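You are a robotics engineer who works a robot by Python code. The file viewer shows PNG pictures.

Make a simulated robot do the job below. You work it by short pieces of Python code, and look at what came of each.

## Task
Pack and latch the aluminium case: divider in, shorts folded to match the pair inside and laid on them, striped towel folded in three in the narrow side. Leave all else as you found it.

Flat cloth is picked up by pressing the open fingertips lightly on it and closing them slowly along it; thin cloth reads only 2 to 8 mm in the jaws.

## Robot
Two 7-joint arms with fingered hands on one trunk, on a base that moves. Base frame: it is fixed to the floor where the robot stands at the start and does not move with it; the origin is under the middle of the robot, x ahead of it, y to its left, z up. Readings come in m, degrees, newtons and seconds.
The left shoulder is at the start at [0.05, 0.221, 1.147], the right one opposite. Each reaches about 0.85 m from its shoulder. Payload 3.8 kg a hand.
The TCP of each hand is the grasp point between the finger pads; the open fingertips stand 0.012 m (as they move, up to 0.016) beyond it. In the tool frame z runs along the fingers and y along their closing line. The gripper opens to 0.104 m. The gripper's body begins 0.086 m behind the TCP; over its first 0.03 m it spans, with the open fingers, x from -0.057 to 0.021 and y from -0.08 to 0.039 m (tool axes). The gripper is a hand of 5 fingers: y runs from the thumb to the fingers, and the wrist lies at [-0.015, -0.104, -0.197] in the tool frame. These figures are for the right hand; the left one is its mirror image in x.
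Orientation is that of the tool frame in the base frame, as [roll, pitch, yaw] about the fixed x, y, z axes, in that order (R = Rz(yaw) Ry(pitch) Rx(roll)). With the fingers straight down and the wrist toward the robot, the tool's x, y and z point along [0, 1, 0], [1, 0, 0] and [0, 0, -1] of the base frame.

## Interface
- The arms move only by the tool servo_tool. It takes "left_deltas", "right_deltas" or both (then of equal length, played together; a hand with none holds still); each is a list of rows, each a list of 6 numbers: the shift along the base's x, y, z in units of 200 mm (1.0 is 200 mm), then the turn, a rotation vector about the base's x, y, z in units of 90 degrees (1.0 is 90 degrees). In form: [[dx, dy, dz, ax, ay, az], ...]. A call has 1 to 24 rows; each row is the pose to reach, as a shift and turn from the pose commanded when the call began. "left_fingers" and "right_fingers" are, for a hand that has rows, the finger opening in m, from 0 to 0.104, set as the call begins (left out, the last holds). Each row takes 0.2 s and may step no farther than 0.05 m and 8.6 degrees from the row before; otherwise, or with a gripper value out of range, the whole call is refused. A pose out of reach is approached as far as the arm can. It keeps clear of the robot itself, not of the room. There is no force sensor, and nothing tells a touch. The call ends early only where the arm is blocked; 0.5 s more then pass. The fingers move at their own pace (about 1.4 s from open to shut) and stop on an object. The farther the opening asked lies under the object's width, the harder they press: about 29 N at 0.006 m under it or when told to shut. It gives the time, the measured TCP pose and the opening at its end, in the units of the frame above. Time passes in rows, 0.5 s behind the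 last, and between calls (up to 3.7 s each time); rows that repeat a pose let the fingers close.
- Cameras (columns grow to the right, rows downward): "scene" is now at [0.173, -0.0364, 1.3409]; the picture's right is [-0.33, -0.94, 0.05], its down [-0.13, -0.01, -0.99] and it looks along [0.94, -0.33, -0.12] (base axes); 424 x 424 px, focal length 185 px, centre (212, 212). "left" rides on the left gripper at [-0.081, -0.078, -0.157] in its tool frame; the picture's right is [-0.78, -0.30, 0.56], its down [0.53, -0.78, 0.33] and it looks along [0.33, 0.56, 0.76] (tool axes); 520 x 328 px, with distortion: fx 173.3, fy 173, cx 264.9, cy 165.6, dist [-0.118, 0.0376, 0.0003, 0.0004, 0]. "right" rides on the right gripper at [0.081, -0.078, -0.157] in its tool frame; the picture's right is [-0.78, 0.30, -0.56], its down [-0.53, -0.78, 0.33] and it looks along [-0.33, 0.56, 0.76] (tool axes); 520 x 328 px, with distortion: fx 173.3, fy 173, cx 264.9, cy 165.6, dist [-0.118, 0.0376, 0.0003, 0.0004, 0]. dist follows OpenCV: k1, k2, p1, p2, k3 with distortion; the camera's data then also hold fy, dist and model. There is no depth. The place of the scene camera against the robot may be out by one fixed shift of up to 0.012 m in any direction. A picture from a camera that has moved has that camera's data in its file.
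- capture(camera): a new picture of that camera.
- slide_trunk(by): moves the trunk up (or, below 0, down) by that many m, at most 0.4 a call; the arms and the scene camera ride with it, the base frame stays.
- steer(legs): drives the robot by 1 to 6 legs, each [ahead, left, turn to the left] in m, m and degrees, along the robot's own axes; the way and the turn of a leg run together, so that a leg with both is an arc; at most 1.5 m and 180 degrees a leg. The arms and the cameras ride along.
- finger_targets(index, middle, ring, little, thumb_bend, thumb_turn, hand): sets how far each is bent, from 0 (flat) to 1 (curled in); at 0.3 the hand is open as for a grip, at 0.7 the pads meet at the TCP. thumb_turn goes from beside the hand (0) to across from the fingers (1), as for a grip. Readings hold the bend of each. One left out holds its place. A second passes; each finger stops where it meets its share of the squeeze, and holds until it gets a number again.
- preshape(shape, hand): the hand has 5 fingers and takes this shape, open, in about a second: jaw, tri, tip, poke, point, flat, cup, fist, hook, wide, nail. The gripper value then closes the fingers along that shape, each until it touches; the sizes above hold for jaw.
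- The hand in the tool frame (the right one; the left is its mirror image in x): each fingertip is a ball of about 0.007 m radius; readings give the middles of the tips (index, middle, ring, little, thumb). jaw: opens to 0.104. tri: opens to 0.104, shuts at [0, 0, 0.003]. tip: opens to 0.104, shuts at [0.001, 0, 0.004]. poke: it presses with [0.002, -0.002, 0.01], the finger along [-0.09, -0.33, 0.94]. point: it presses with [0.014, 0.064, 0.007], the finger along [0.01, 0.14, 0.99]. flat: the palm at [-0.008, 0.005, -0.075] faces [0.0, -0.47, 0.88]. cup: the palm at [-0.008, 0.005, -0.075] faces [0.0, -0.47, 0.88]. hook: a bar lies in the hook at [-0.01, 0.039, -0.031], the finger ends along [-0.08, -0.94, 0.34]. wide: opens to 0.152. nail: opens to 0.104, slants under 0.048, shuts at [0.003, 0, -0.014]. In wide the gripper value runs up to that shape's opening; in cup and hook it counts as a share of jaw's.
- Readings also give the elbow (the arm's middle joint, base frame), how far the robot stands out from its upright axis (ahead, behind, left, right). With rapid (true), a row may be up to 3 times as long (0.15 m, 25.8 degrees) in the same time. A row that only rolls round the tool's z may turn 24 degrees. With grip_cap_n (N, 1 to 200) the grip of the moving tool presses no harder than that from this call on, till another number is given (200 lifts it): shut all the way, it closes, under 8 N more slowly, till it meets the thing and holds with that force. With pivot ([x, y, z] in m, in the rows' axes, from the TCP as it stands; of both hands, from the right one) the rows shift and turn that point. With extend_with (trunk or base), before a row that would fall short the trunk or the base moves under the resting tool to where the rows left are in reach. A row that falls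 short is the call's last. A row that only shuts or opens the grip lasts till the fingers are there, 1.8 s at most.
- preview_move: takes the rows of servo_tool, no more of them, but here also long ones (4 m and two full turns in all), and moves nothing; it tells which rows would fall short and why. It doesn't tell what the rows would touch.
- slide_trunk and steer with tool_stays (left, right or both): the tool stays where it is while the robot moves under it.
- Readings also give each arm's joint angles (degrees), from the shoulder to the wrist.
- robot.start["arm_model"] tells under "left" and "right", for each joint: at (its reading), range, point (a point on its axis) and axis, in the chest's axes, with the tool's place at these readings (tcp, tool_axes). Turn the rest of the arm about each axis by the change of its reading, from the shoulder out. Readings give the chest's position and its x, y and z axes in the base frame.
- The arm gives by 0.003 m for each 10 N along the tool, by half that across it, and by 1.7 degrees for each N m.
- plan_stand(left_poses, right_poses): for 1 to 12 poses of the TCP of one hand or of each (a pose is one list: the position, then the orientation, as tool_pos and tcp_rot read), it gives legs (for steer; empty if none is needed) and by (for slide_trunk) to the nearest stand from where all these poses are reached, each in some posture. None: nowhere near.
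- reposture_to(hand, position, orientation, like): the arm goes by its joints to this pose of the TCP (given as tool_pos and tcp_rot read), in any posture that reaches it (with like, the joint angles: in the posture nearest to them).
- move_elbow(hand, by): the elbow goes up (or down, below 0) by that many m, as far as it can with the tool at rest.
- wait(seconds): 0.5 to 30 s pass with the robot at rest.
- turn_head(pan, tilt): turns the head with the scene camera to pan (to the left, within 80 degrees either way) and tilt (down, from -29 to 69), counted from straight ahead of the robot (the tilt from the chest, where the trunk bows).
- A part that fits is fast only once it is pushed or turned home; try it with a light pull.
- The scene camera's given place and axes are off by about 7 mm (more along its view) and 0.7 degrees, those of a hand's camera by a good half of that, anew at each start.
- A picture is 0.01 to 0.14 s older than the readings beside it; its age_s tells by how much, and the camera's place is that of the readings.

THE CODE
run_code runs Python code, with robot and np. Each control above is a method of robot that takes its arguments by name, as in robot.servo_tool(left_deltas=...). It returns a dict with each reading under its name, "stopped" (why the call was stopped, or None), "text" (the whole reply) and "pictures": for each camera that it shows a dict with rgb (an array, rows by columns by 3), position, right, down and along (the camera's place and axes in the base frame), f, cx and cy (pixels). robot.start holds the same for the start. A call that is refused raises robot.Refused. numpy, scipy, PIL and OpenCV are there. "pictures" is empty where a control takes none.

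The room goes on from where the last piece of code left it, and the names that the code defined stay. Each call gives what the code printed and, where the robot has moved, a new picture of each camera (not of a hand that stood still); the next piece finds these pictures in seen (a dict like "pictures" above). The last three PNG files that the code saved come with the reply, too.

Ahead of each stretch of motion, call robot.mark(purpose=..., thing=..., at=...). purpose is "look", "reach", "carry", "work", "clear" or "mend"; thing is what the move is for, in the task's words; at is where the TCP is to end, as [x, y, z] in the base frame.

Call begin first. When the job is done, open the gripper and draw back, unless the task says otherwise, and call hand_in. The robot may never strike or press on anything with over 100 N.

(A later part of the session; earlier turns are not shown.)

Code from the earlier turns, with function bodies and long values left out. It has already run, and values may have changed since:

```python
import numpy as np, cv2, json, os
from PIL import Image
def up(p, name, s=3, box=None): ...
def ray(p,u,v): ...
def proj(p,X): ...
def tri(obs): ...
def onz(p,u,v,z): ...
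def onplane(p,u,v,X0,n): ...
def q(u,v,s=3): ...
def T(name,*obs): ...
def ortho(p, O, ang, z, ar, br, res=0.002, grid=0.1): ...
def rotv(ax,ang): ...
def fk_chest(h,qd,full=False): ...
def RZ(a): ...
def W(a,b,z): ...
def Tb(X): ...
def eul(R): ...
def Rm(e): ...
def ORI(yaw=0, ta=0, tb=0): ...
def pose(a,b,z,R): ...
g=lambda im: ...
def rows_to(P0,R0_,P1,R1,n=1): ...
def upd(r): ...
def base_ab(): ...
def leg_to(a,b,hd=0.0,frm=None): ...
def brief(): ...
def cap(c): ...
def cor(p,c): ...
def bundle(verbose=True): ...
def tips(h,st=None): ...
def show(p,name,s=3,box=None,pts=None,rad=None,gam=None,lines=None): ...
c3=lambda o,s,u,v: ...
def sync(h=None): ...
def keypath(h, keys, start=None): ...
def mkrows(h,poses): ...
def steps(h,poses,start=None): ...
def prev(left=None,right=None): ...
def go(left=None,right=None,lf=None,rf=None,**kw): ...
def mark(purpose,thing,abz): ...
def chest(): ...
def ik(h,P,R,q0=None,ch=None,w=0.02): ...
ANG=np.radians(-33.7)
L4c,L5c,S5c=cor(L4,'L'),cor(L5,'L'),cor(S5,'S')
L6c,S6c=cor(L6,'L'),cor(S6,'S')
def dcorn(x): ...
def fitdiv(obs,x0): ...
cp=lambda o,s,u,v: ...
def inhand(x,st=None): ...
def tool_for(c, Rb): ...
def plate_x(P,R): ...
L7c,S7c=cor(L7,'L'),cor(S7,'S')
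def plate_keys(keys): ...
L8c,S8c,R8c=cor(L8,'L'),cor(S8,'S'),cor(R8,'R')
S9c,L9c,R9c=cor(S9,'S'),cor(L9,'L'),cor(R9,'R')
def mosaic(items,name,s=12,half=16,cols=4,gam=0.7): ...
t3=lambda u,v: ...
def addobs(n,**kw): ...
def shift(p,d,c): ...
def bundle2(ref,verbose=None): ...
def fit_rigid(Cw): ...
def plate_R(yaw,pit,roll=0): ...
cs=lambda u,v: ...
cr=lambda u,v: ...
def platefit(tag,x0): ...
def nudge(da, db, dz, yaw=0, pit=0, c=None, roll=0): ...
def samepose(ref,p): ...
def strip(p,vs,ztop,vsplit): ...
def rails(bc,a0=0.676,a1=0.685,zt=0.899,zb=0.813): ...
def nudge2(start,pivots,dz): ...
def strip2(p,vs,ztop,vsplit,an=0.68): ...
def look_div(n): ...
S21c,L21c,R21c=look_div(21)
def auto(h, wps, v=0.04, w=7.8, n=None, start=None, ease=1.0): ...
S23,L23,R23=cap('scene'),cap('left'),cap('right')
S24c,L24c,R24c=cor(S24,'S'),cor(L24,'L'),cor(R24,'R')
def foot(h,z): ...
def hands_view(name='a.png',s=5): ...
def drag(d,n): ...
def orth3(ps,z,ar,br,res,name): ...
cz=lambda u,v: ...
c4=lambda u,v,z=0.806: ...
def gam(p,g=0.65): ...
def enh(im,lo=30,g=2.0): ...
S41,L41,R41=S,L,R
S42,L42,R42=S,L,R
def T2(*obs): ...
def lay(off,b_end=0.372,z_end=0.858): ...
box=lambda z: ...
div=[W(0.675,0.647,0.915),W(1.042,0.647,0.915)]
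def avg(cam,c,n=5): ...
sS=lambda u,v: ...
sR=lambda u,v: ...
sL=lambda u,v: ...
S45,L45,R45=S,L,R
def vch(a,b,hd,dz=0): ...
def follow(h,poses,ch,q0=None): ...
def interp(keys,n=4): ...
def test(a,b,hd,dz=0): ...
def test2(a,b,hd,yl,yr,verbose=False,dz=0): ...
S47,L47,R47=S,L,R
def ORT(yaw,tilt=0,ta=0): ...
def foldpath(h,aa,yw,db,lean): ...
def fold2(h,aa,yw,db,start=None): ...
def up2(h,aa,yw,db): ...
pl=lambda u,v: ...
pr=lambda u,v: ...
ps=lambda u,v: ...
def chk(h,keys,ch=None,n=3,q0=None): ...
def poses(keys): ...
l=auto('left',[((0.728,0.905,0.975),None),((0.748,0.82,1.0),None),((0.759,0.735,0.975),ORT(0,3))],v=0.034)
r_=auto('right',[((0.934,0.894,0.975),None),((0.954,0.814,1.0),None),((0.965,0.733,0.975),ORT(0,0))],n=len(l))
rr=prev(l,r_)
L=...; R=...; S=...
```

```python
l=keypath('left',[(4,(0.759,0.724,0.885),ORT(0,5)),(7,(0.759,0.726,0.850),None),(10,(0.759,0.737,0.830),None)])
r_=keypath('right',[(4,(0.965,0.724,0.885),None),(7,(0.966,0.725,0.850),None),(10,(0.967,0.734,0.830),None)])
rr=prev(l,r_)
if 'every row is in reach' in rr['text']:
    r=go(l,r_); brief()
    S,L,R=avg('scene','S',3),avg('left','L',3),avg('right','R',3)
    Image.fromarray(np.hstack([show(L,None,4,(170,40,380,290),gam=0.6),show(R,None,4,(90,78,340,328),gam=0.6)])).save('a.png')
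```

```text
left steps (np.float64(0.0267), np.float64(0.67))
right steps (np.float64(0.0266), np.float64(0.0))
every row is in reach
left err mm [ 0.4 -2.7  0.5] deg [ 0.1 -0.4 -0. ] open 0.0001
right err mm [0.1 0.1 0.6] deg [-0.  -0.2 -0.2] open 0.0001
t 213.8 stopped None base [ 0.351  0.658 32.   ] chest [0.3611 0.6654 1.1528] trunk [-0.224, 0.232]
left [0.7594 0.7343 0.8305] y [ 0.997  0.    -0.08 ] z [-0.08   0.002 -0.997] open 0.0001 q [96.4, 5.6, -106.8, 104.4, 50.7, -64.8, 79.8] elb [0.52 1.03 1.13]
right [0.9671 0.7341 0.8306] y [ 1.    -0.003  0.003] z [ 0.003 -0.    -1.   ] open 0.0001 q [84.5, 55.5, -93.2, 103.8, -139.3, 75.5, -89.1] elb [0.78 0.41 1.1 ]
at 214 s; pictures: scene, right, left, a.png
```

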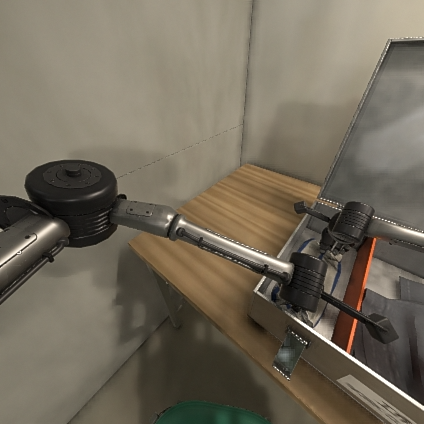

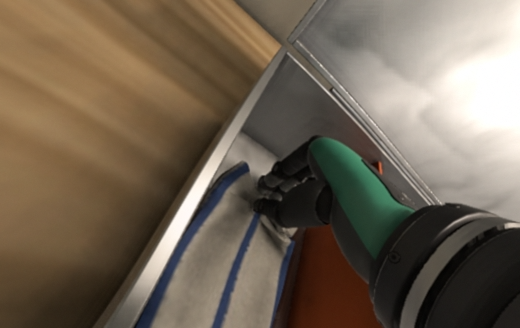

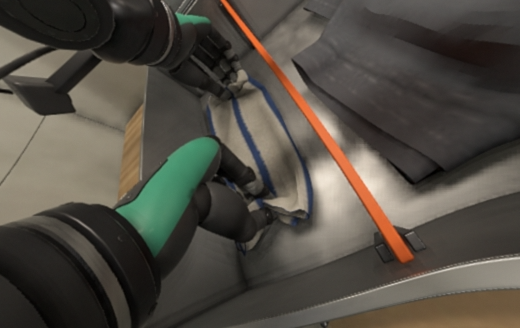

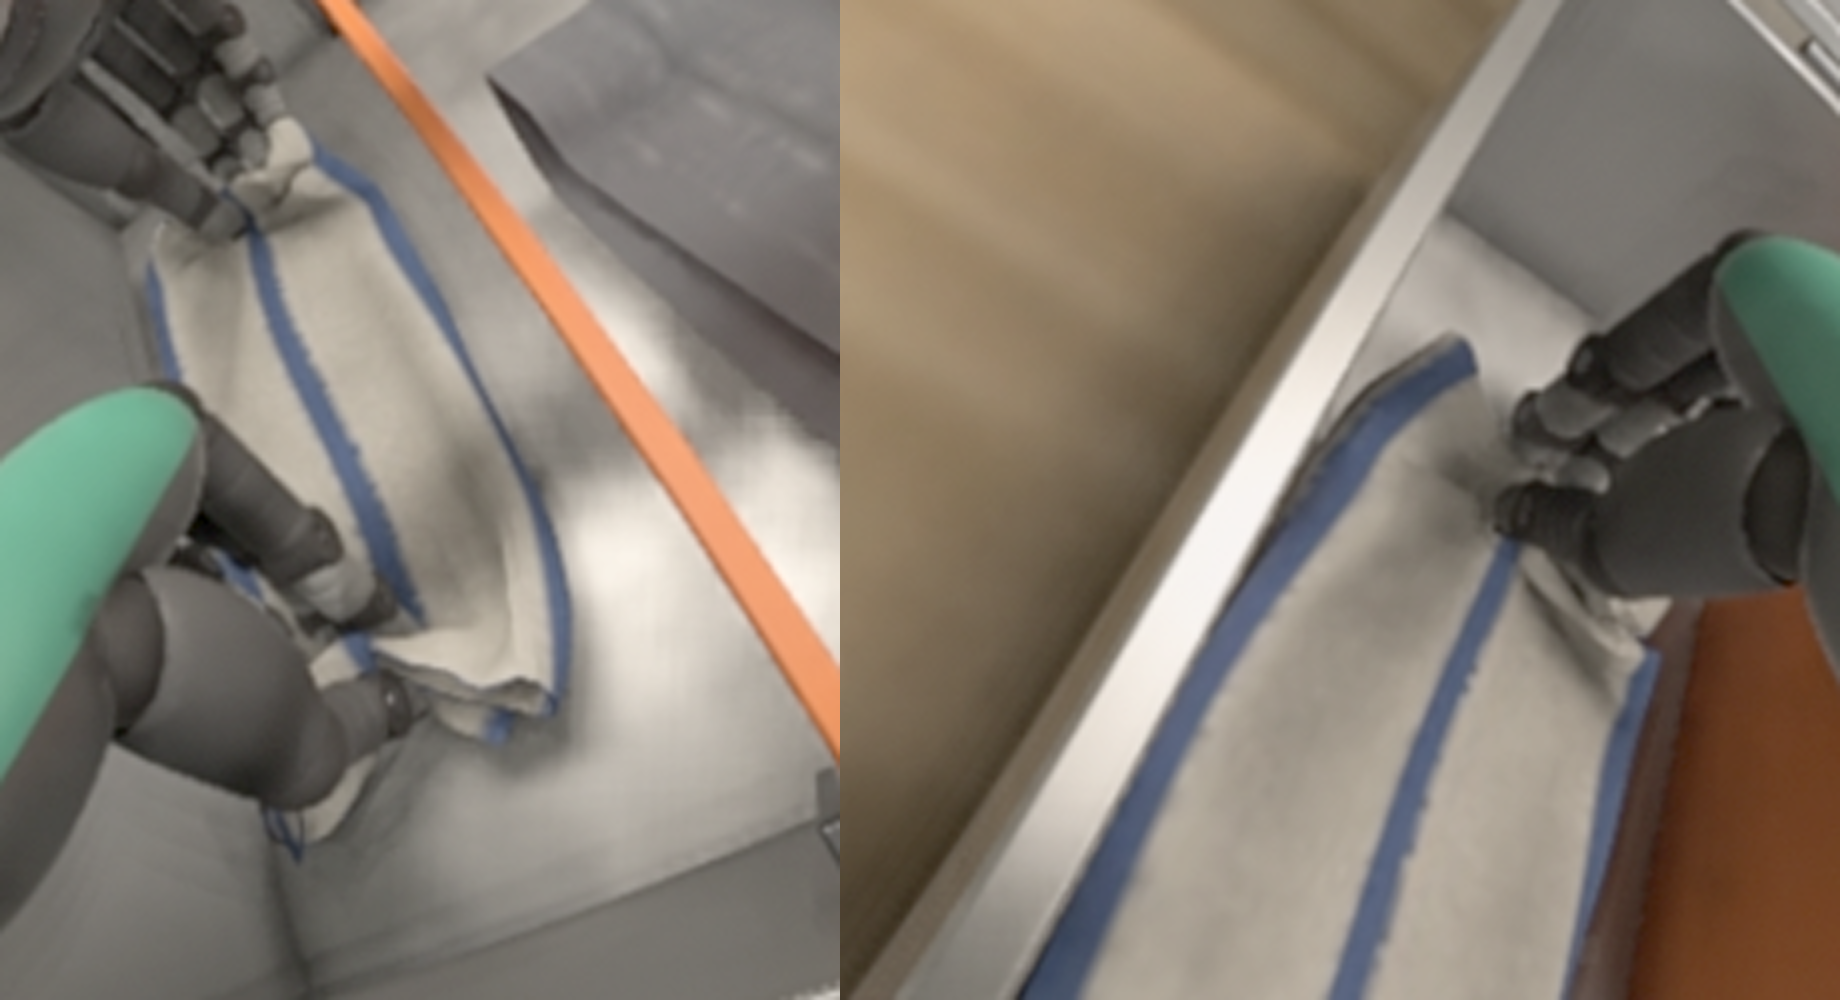

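```python
mark('clear','striped towel',(0.965,0.73,1.0))
l=keypath('left',[(4,(0.750,0.734,0.835),None),(5,(0.750,0.734,0.842),None),(8,(0.755,0.734,0.91),None)])
r_=keypath('right',[(4,(0.974,0.732,0.835),None),(5,(0.974,0.732,0.842),None),(8,(0.968,0.732,0.91),None)])
r=go(l,r_,lf=0.056,rf=0.056); brief()
S,L,R=avg('scene','S',3),avg('left','L',3),avg('right','R',3); S52,L52,R52=S,L,R
Image.fromarray(np.hstack([show(L,None,5,(200,60,380,290),gam=0.6),show(R,None,5,(130,98,310,328),gam=0.6)])).save('a.png')
ims=[ortho(p,(0,0),ANG,0.822,(0.66,1.06),(0.62,0.84),0.0005,0.05) for p in (S,L,R)]
Image.fromarray(enh(np.hstack(ims),0,1.4)).save('b.png')
```

```text
left err mm [-0.3 -0.3  0.8] deg [ 0.1 -0.4 -0. ] open 0.056
right err mm [-0.7 -0.8 -0.9] deg [-0.  -0.3 -0.2] open 0.0549
t 215.8 stopped None base [ 0.35   0.658 32.   ] chest [0.3606 0.6665 1.1504] trunk [-0.224, 0.232]
left [0.7547 0.7337 0.9108] y [ 0.997  0.    -0.08 ] z [-0.08   0.002 -0.997] open 0.056 q [103.6, 7.8, -98.8, 108.8, 60.7, -70.8, 76.5] elb [0.52 1.04 1.17]
right [0.9673 0.7312 0.9091] y [ 1.    -0.003  0.005] z [ 0.005 -0.    -1.   ] open 0.0549 q [91.3, 58.3, -88.2, 108.0, -131.9, 82.8, -94.8] elb [0.79 0.39 1.12]
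at 216 s; pictures: scene, right, left, a.png, b.png
```

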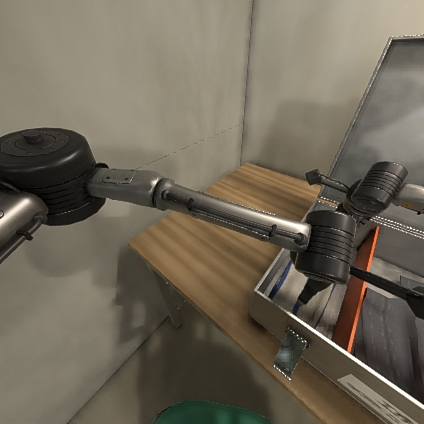

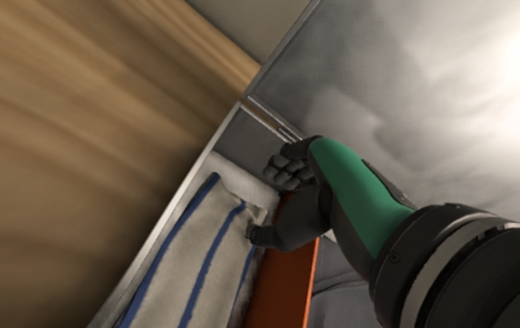

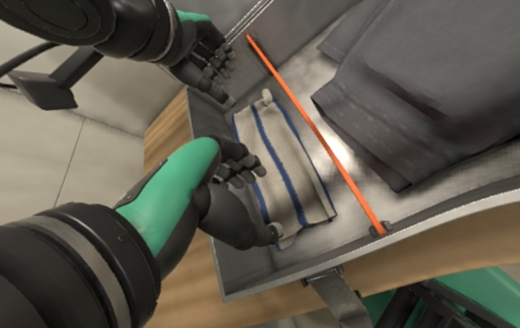

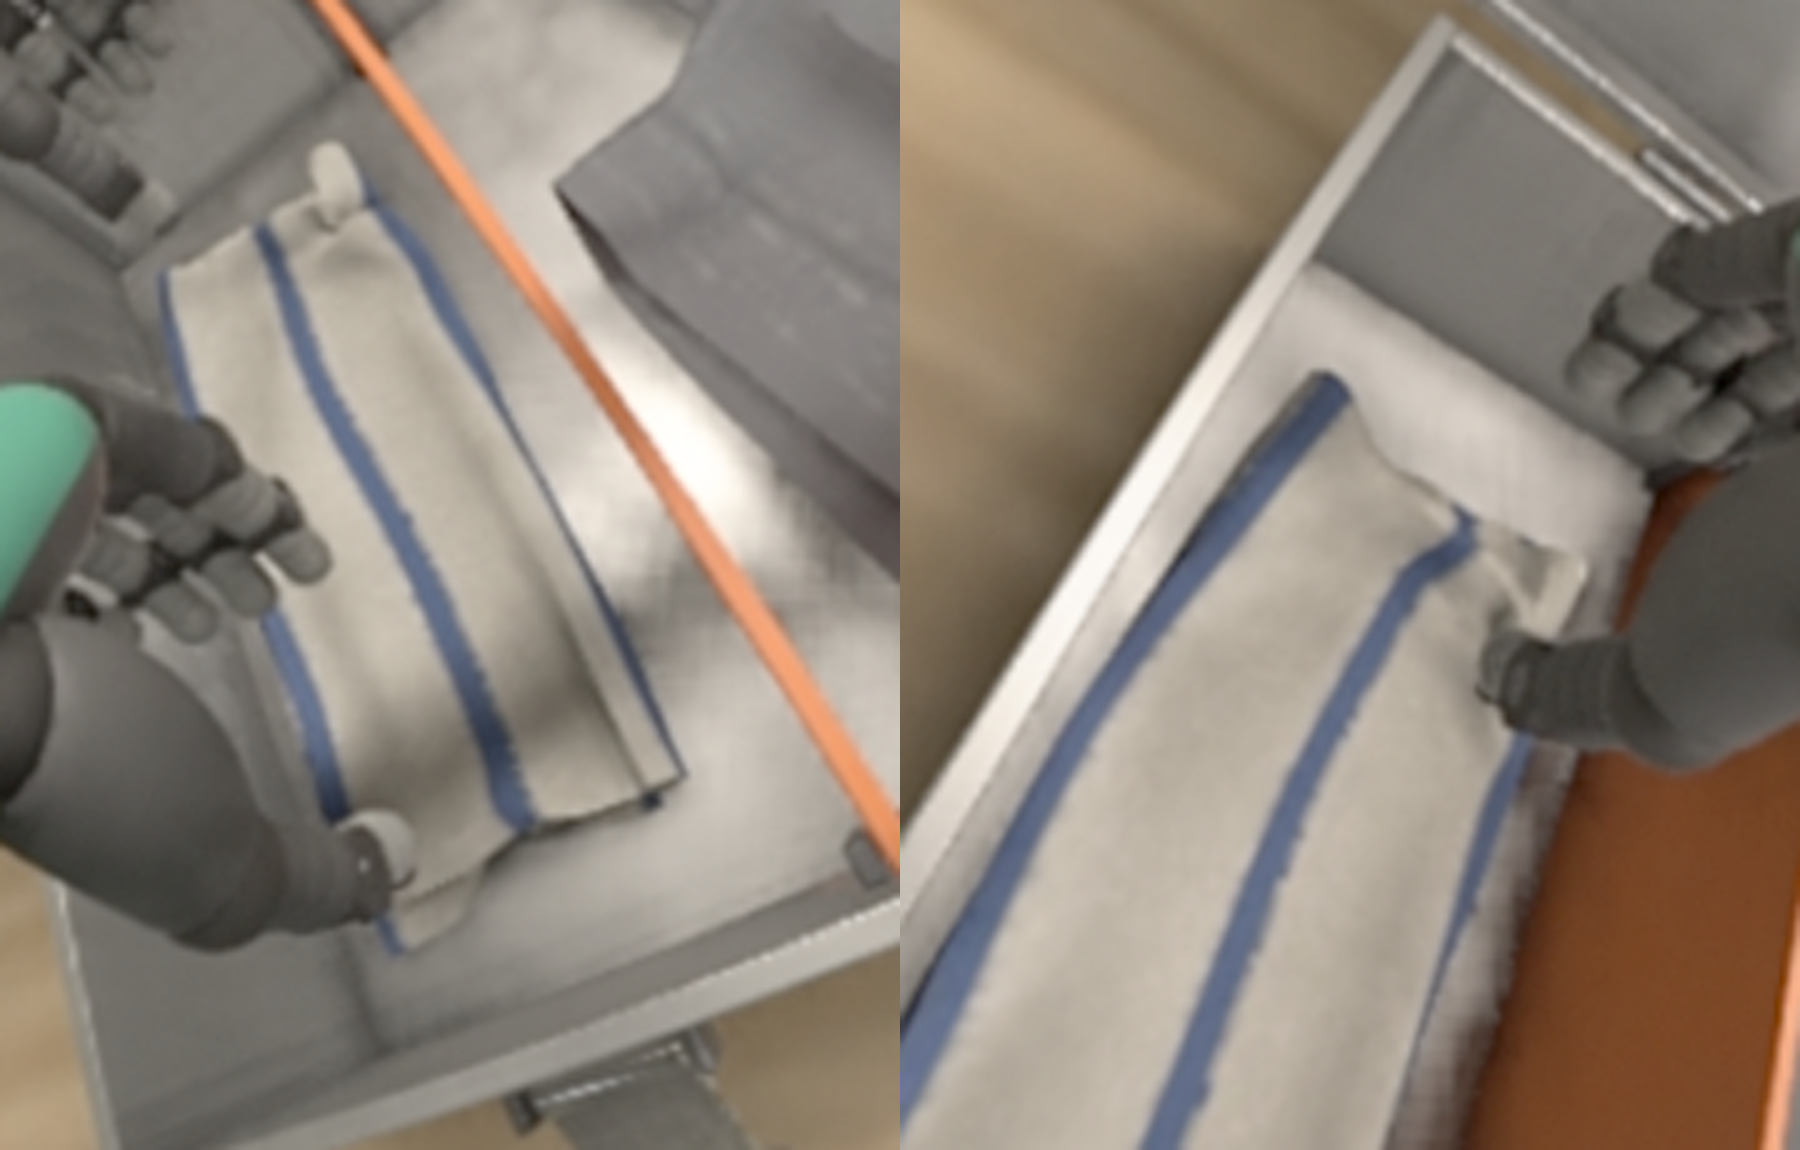

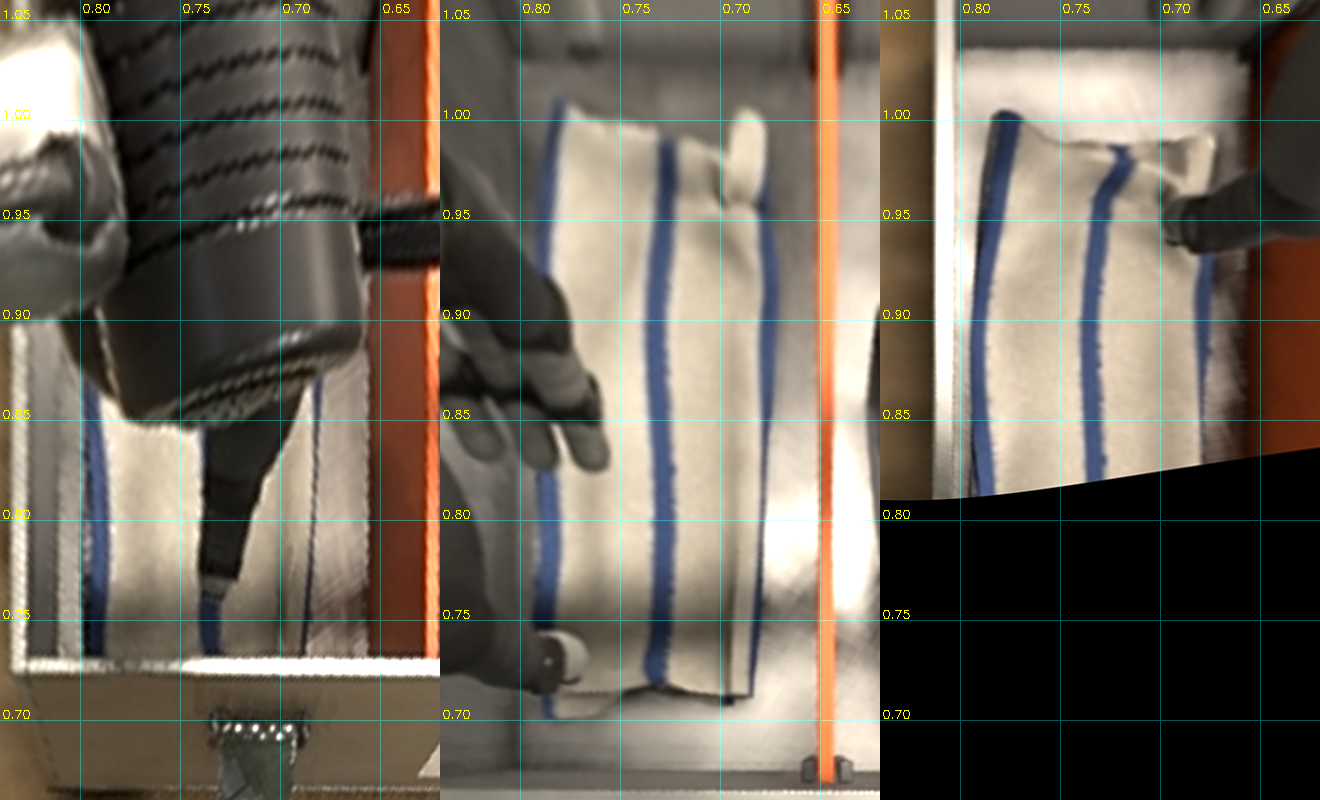

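```python
def crop_at(p,X,half,s,gam=0.8):
    uv=proj(p,W(*X))[0]; h_,w_=p['rgb'].shape[:2]
    x0=int(np.clip(uv[0]-half[0],0,w_-2*half[0])); y0=int(np.clip(uv[1]-half[1],0,h_-2*half[1]))
    return show(p,None,s,(x0,y0,x0+2*half[0],y0+2*half[1]),gam=gam),(x0,y0)
T0=(1.16,0.55,1.31)
cands={'S47':S47,'S41':S41,'L9c':L9c,'R9c':R9c,'L23':cor(L23,'L'),'R23':cor(R23,'R'),'L42':L42,'R45':R45,'S24c':S24c,'S5c':S5c,'L5c':L5c,'S8c':S8c,'L8c':L8c,'R8c':R8c,'L4c':L4c,'S6c':S6c,'L6c':L6c,'L7c':L7c}
for k,p in cands.items():
    uv=proj(p,W(*T0))[0]; d=W(*T0)-p['position']; print(k,np.round(Tb(p['position']),2),np.round(uv),round(np.linalg.norm(d),2),round(d@p['along'],2))
```

```text
S47 [0.5  0.64 1.28] [284.  36.] 0.67 0.46
S41 [ 0.54 -0.1   1.28] [12. 46.] 0.9 0.52
L9c [0.62 0.84 1.14] [137. 251.] 0.64 0.46
R9c [0.63 0.46 1.43] [271. -17.] 0.55 0.36
L23 [0.76 0.76 1.2 ] [  -4226. -131529.] 0.47 0.06
R23 [0.72 0.5  1.21] [ 691. -993.] 0.46 0.15
L42 [ 0.69 -0.12  1.38] [ 82. 169.] 0.83 0.54
R45 [0.75 0.62 1.22] [ 538. -210.] 0.43 0.18
S24c [ 0.27 -0.1   1.28] [77. 48.] 1.11 0.73
S5c [0.62 0.02 1.15] [ -74. -134.] 0.78 0.3
L5c [1.09 0.12 0.97] [-2181.  1233.] 0.55 0.16
S8c [0.56 0.02 1.28] [48. 44.] 0.8 0.5
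L8c [0.7  0.21 1.14] [ 1.1222e+10 -5.2194e+10] 0.6 -0.01
R8c [ 0.72 -0.16  1.43] [-117505. -164179.] 0.85 0.11
L4c [1.09 0.08 1.04] [-271.  454.] 0.55 0.21
S6c [0.62 0.02 1.15] [ -74. -134.] 0.78 0.3
L6c [1.1  0.12 1.02] [-810.  686.] 0.52 0.17
L7c [1.06 0.1  1.02] [-245.  560.] 0.55 0.21
at 216 s; pictures: none, as the robot has not moved
```

```python
ORG={}
ims=[]
for k in ('S47','S41','L9c','L42','S8c','S24c'):
    im,o=crop_at(cands[k],T0,(40,30),8); ORG[k]=o; cv2.putText(im,k,(5,20),0,0.7,(255,0,0),2); ims.append(im)
Image.fromarray(np.vstack([np.hstack(ims[:3]),np.hstack(ims[3:])])).save('a.png'); print(ORG)
for k in ('S0','L0','R0','S1','S2c','L2c','R2c','S3','L3','R3'):
    p=globals()[k]; print(k,np.round(Tb(np.array(p['position'])),2),np.round(proj(p,W(*T0))[0]))
show(L21c,'b.png',3,gam=0.8)
```

```text
{'S47': (244, 6), 'S41': (0, 15), 'L9c': (96, 221), 'L42': (41, 139), 'S8c': (7, 13), 'S24c': (36, 17)}
S0 [0.16 0.07 1.34] [174. 193.]
L0 [0.26 0.25 1.39] [ 254. -120.]
R0 [0.37 0.04 1.43] [321.  -8.]
S1 [0.16 0.07 1.29] [186.  87.]
S2c [0.56 0.02 1.28] [49. 45.]
L2c [0.75 0.07 1.39] [105. 149.]
R2c [ 0.72 -0.16  1.43] [ -94762. -132018.]
S3 [0.61 0.02 1.14] [ -69. -135.]
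L3 [0.75 0.07 1.29] [ 54. 133.]
R3 [ 0.72 -0.16  1.34] [-28899221. -48252076.]
at 216 s; pictures: a.png, b.png
```

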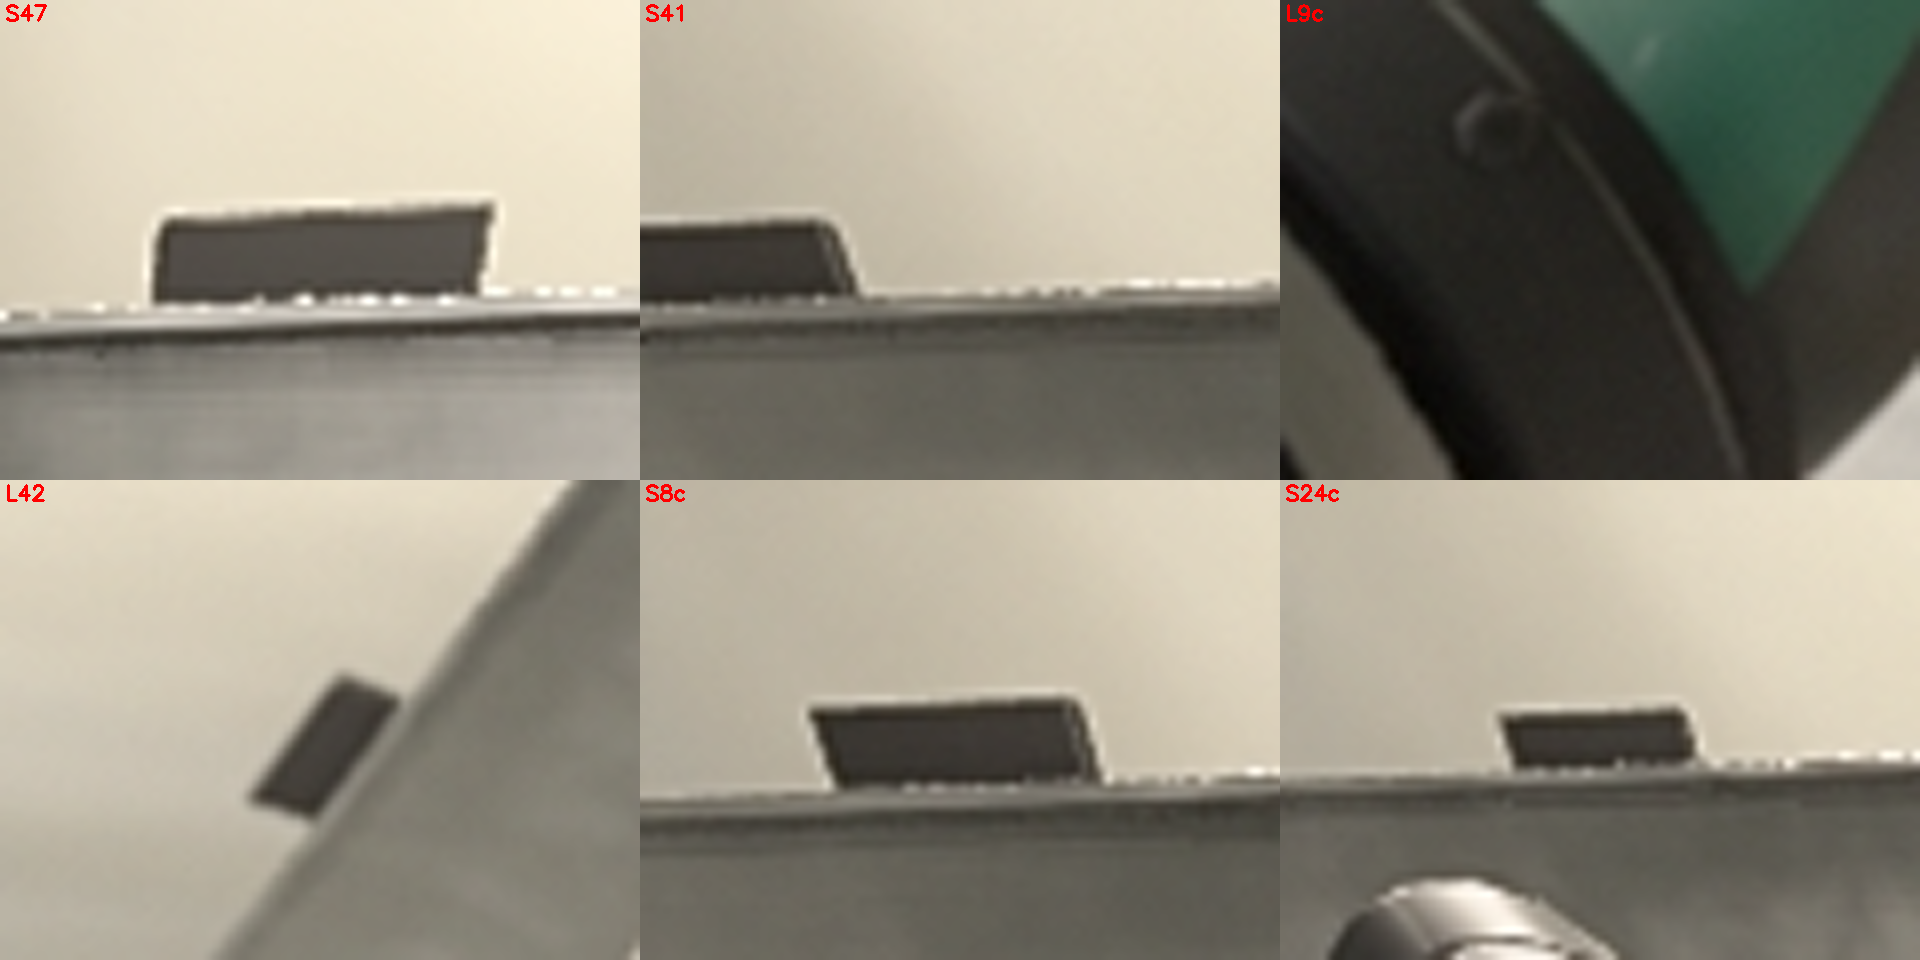

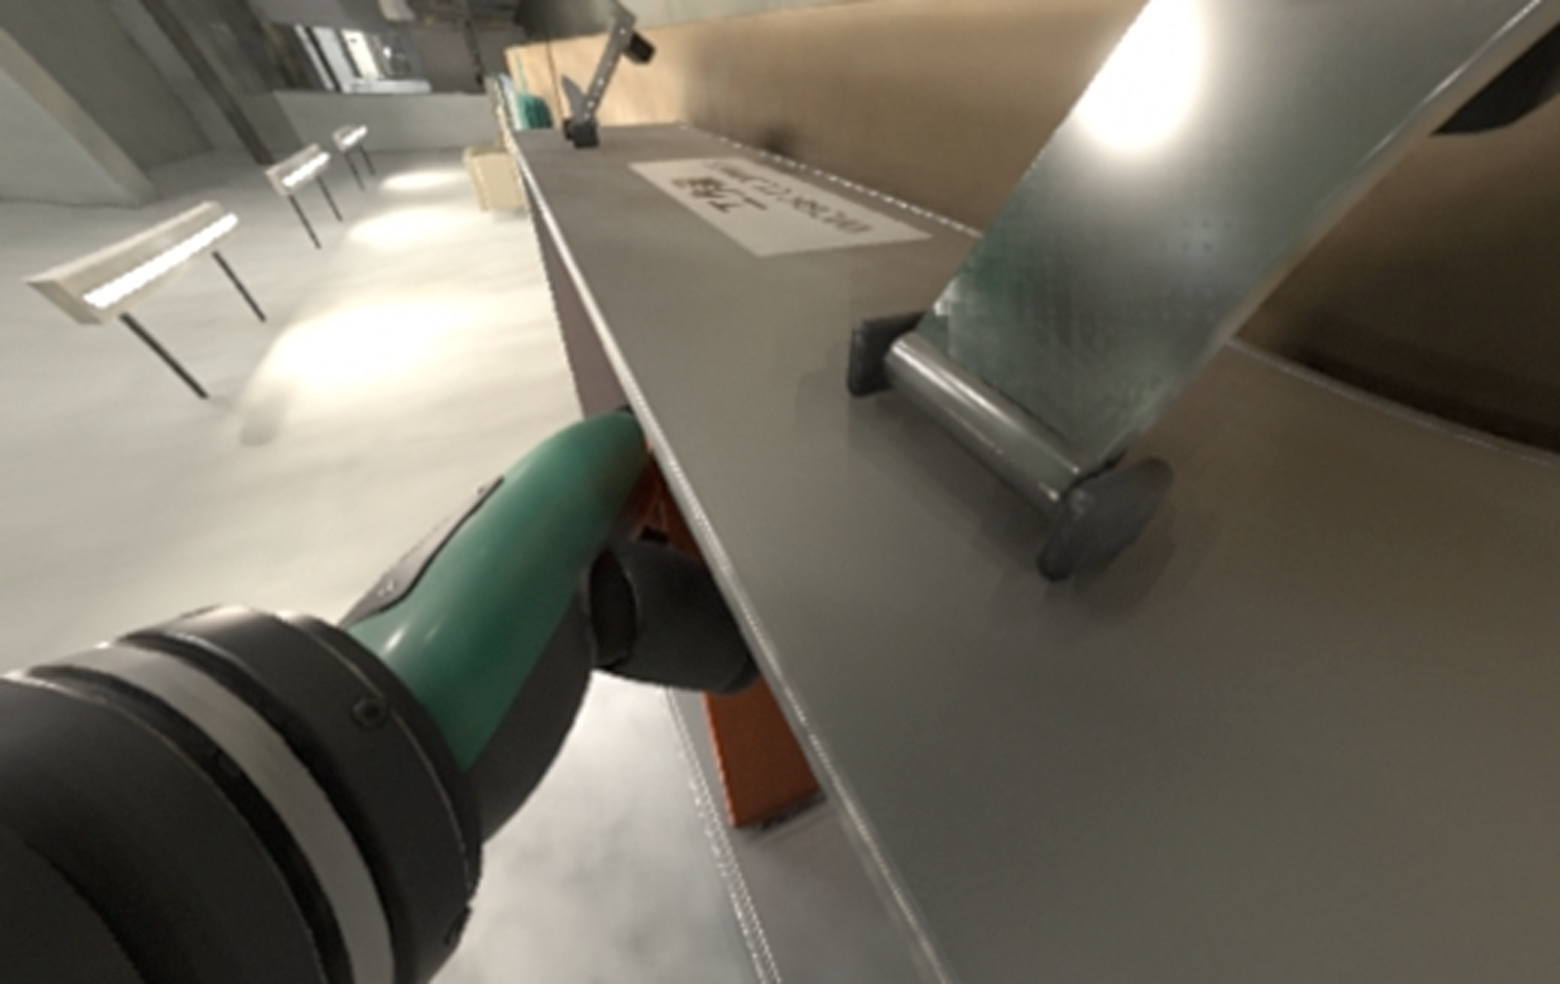

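```python
print(ORG)
print(cands.keys())
brief()
```

```text
{'S47': (244, 6), 'S41': (0, 15), 'L9c': (96, 221), 'L42': (41, 139), 'S8c': (7, 13), 'S24c': (36, 17)}
dict_keys(['S47', 'S41', 'L9c', 'R9c', 'L23', 'R23', 'L42', 'R45', 'S24c', 'S5c', 'L5c', 'S8c', 'L8c', 'R8c', 'L4c', 'S6c', 'L6c', 'L7c'])
t 215.8 stopped None base [ 0.35   0.658 32.   ] chest [0.3606 0.6665 1.1504] trunk [-0.224, 0.232]
left [0.7547 0.7337 0.9108] y [ 0.997  0.    -0.08 ] z [-0.08   0.002 -0.997] open 0.056 q [103.6, 7.8, -98.8, 108.8, 60.7, -70.8, 76.5] elb [0.52 1.04 1.17]
right [0.9673 0.7312 0.9091] y [ 1.    -0.003  0.005] z [ 0.005 -0.    -1.   ] open 0.0549 q [91.3, 58.3, -88.2, 108.0, -131.9, 82.8, -94.8] elb [0.79 0.39 1.12]
at 216 s; pictures: none, as the robot has not moved
```

```python
S=avg('scene','S',3)
show(S,'s.png',2,gam=0.8)
obs=[]
def cc(k,u,v): 
    return (cands[k],)+cp(ORG[k],8,u,v)
print(T2(cc('S47',163,218),cc('L42',250,798-480),cc('S8c',808-640,708-480),cc('S24c',1498-1280,715-480)))
print(T2(cc('S47',495,203),cc('L42',345,675-480),cc('S8c',1070-640,698-480),cc('S24c',1682-1280,708-480),cc('S41',822-640,220)))
```

```text
(h, wps, v=0.04, w=7.8, n=None, start=None, ease=1.0)
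(array([1.152, 0.601, 1.317]), array([0.0004, 0.0014, 0.0012, 0.0005]))
(array([1.153, 0.503, 1.316]), array([0.0011, 0.0005, 0.0008, 0.0003, 0.0002]))
at 216 s; pictures: s.png
```

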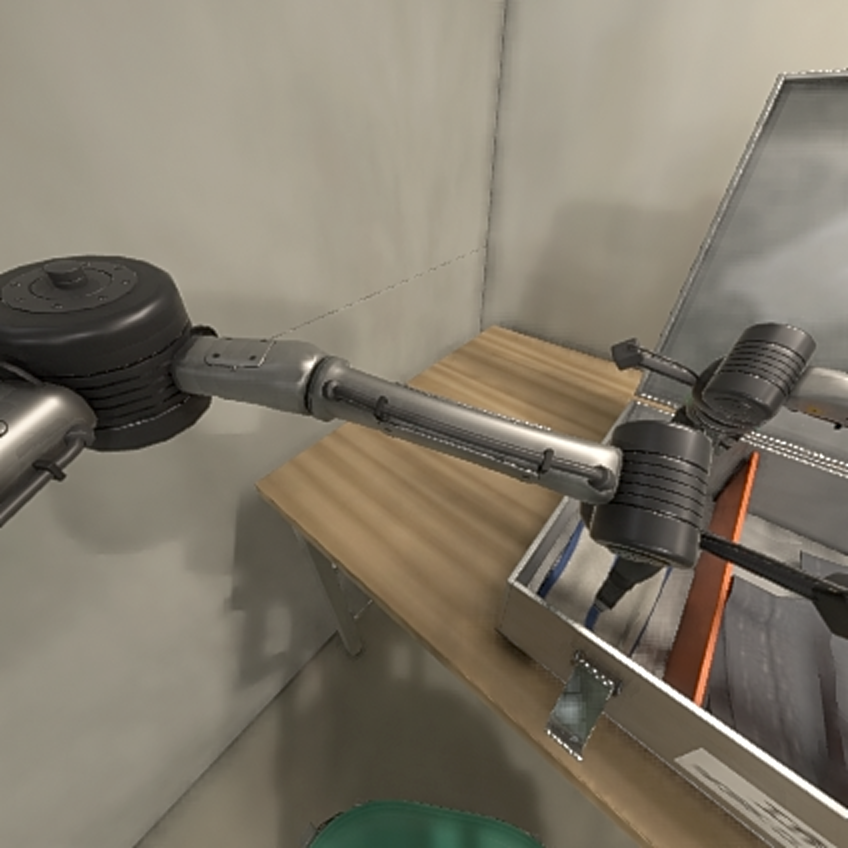

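```python
show(cands['S47'],'a.png',3,gam=0.8)
show(cands['L42'],'b.png',3,gam=0.8)
show(cands['S24c'],'c.png',3,gam=0.8)
for k,p in cands.items(): print(k,np.round(Tb(p['position']),3),np.round(Tb(p['along']),2))
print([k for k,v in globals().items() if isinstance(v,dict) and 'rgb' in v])
```

```text
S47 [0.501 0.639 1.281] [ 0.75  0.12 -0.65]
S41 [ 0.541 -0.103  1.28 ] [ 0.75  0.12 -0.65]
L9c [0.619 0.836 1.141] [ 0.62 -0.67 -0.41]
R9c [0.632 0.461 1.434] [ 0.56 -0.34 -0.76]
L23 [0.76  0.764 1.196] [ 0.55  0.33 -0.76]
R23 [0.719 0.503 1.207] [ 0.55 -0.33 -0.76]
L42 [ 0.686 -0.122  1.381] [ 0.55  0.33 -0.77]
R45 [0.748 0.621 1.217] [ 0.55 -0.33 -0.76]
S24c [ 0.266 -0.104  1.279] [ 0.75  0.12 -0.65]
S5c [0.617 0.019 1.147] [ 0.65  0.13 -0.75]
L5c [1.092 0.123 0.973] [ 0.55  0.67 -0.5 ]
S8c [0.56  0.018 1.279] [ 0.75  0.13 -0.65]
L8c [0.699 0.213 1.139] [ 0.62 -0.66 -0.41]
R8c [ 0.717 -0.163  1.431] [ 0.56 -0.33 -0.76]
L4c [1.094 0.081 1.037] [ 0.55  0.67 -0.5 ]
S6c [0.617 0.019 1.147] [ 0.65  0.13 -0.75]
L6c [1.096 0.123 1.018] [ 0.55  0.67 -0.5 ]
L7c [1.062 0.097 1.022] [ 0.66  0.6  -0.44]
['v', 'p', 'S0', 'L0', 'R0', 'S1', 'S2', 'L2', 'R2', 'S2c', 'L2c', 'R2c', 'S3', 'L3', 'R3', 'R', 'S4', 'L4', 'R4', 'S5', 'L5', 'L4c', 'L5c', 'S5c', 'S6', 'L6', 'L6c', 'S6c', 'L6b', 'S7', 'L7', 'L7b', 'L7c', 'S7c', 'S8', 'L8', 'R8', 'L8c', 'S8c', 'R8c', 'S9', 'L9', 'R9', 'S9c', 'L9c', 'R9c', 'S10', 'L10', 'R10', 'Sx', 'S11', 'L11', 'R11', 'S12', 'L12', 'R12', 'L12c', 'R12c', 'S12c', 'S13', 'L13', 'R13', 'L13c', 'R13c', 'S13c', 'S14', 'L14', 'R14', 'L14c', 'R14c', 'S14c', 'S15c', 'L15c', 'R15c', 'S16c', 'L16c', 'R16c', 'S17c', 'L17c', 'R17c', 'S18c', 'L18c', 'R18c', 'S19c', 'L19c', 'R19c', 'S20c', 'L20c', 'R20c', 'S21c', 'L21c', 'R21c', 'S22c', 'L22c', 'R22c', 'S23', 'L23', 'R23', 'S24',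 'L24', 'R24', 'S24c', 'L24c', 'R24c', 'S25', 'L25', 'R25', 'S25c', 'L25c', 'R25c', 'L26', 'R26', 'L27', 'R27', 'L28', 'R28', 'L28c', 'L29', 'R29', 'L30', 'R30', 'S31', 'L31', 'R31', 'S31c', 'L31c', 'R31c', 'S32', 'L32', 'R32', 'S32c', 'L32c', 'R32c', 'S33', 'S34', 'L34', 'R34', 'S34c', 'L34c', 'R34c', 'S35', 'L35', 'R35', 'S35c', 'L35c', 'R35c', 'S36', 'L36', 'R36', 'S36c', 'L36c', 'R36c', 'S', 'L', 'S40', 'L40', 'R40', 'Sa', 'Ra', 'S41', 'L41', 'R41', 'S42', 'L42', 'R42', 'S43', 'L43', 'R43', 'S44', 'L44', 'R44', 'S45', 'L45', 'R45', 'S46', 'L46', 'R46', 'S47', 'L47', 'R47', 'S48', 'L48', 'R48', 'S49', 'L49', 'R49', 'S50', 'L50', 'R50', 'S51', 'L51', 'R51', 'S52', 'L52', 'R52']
at 216 s; pictures: a.png, b.png, c.png
```

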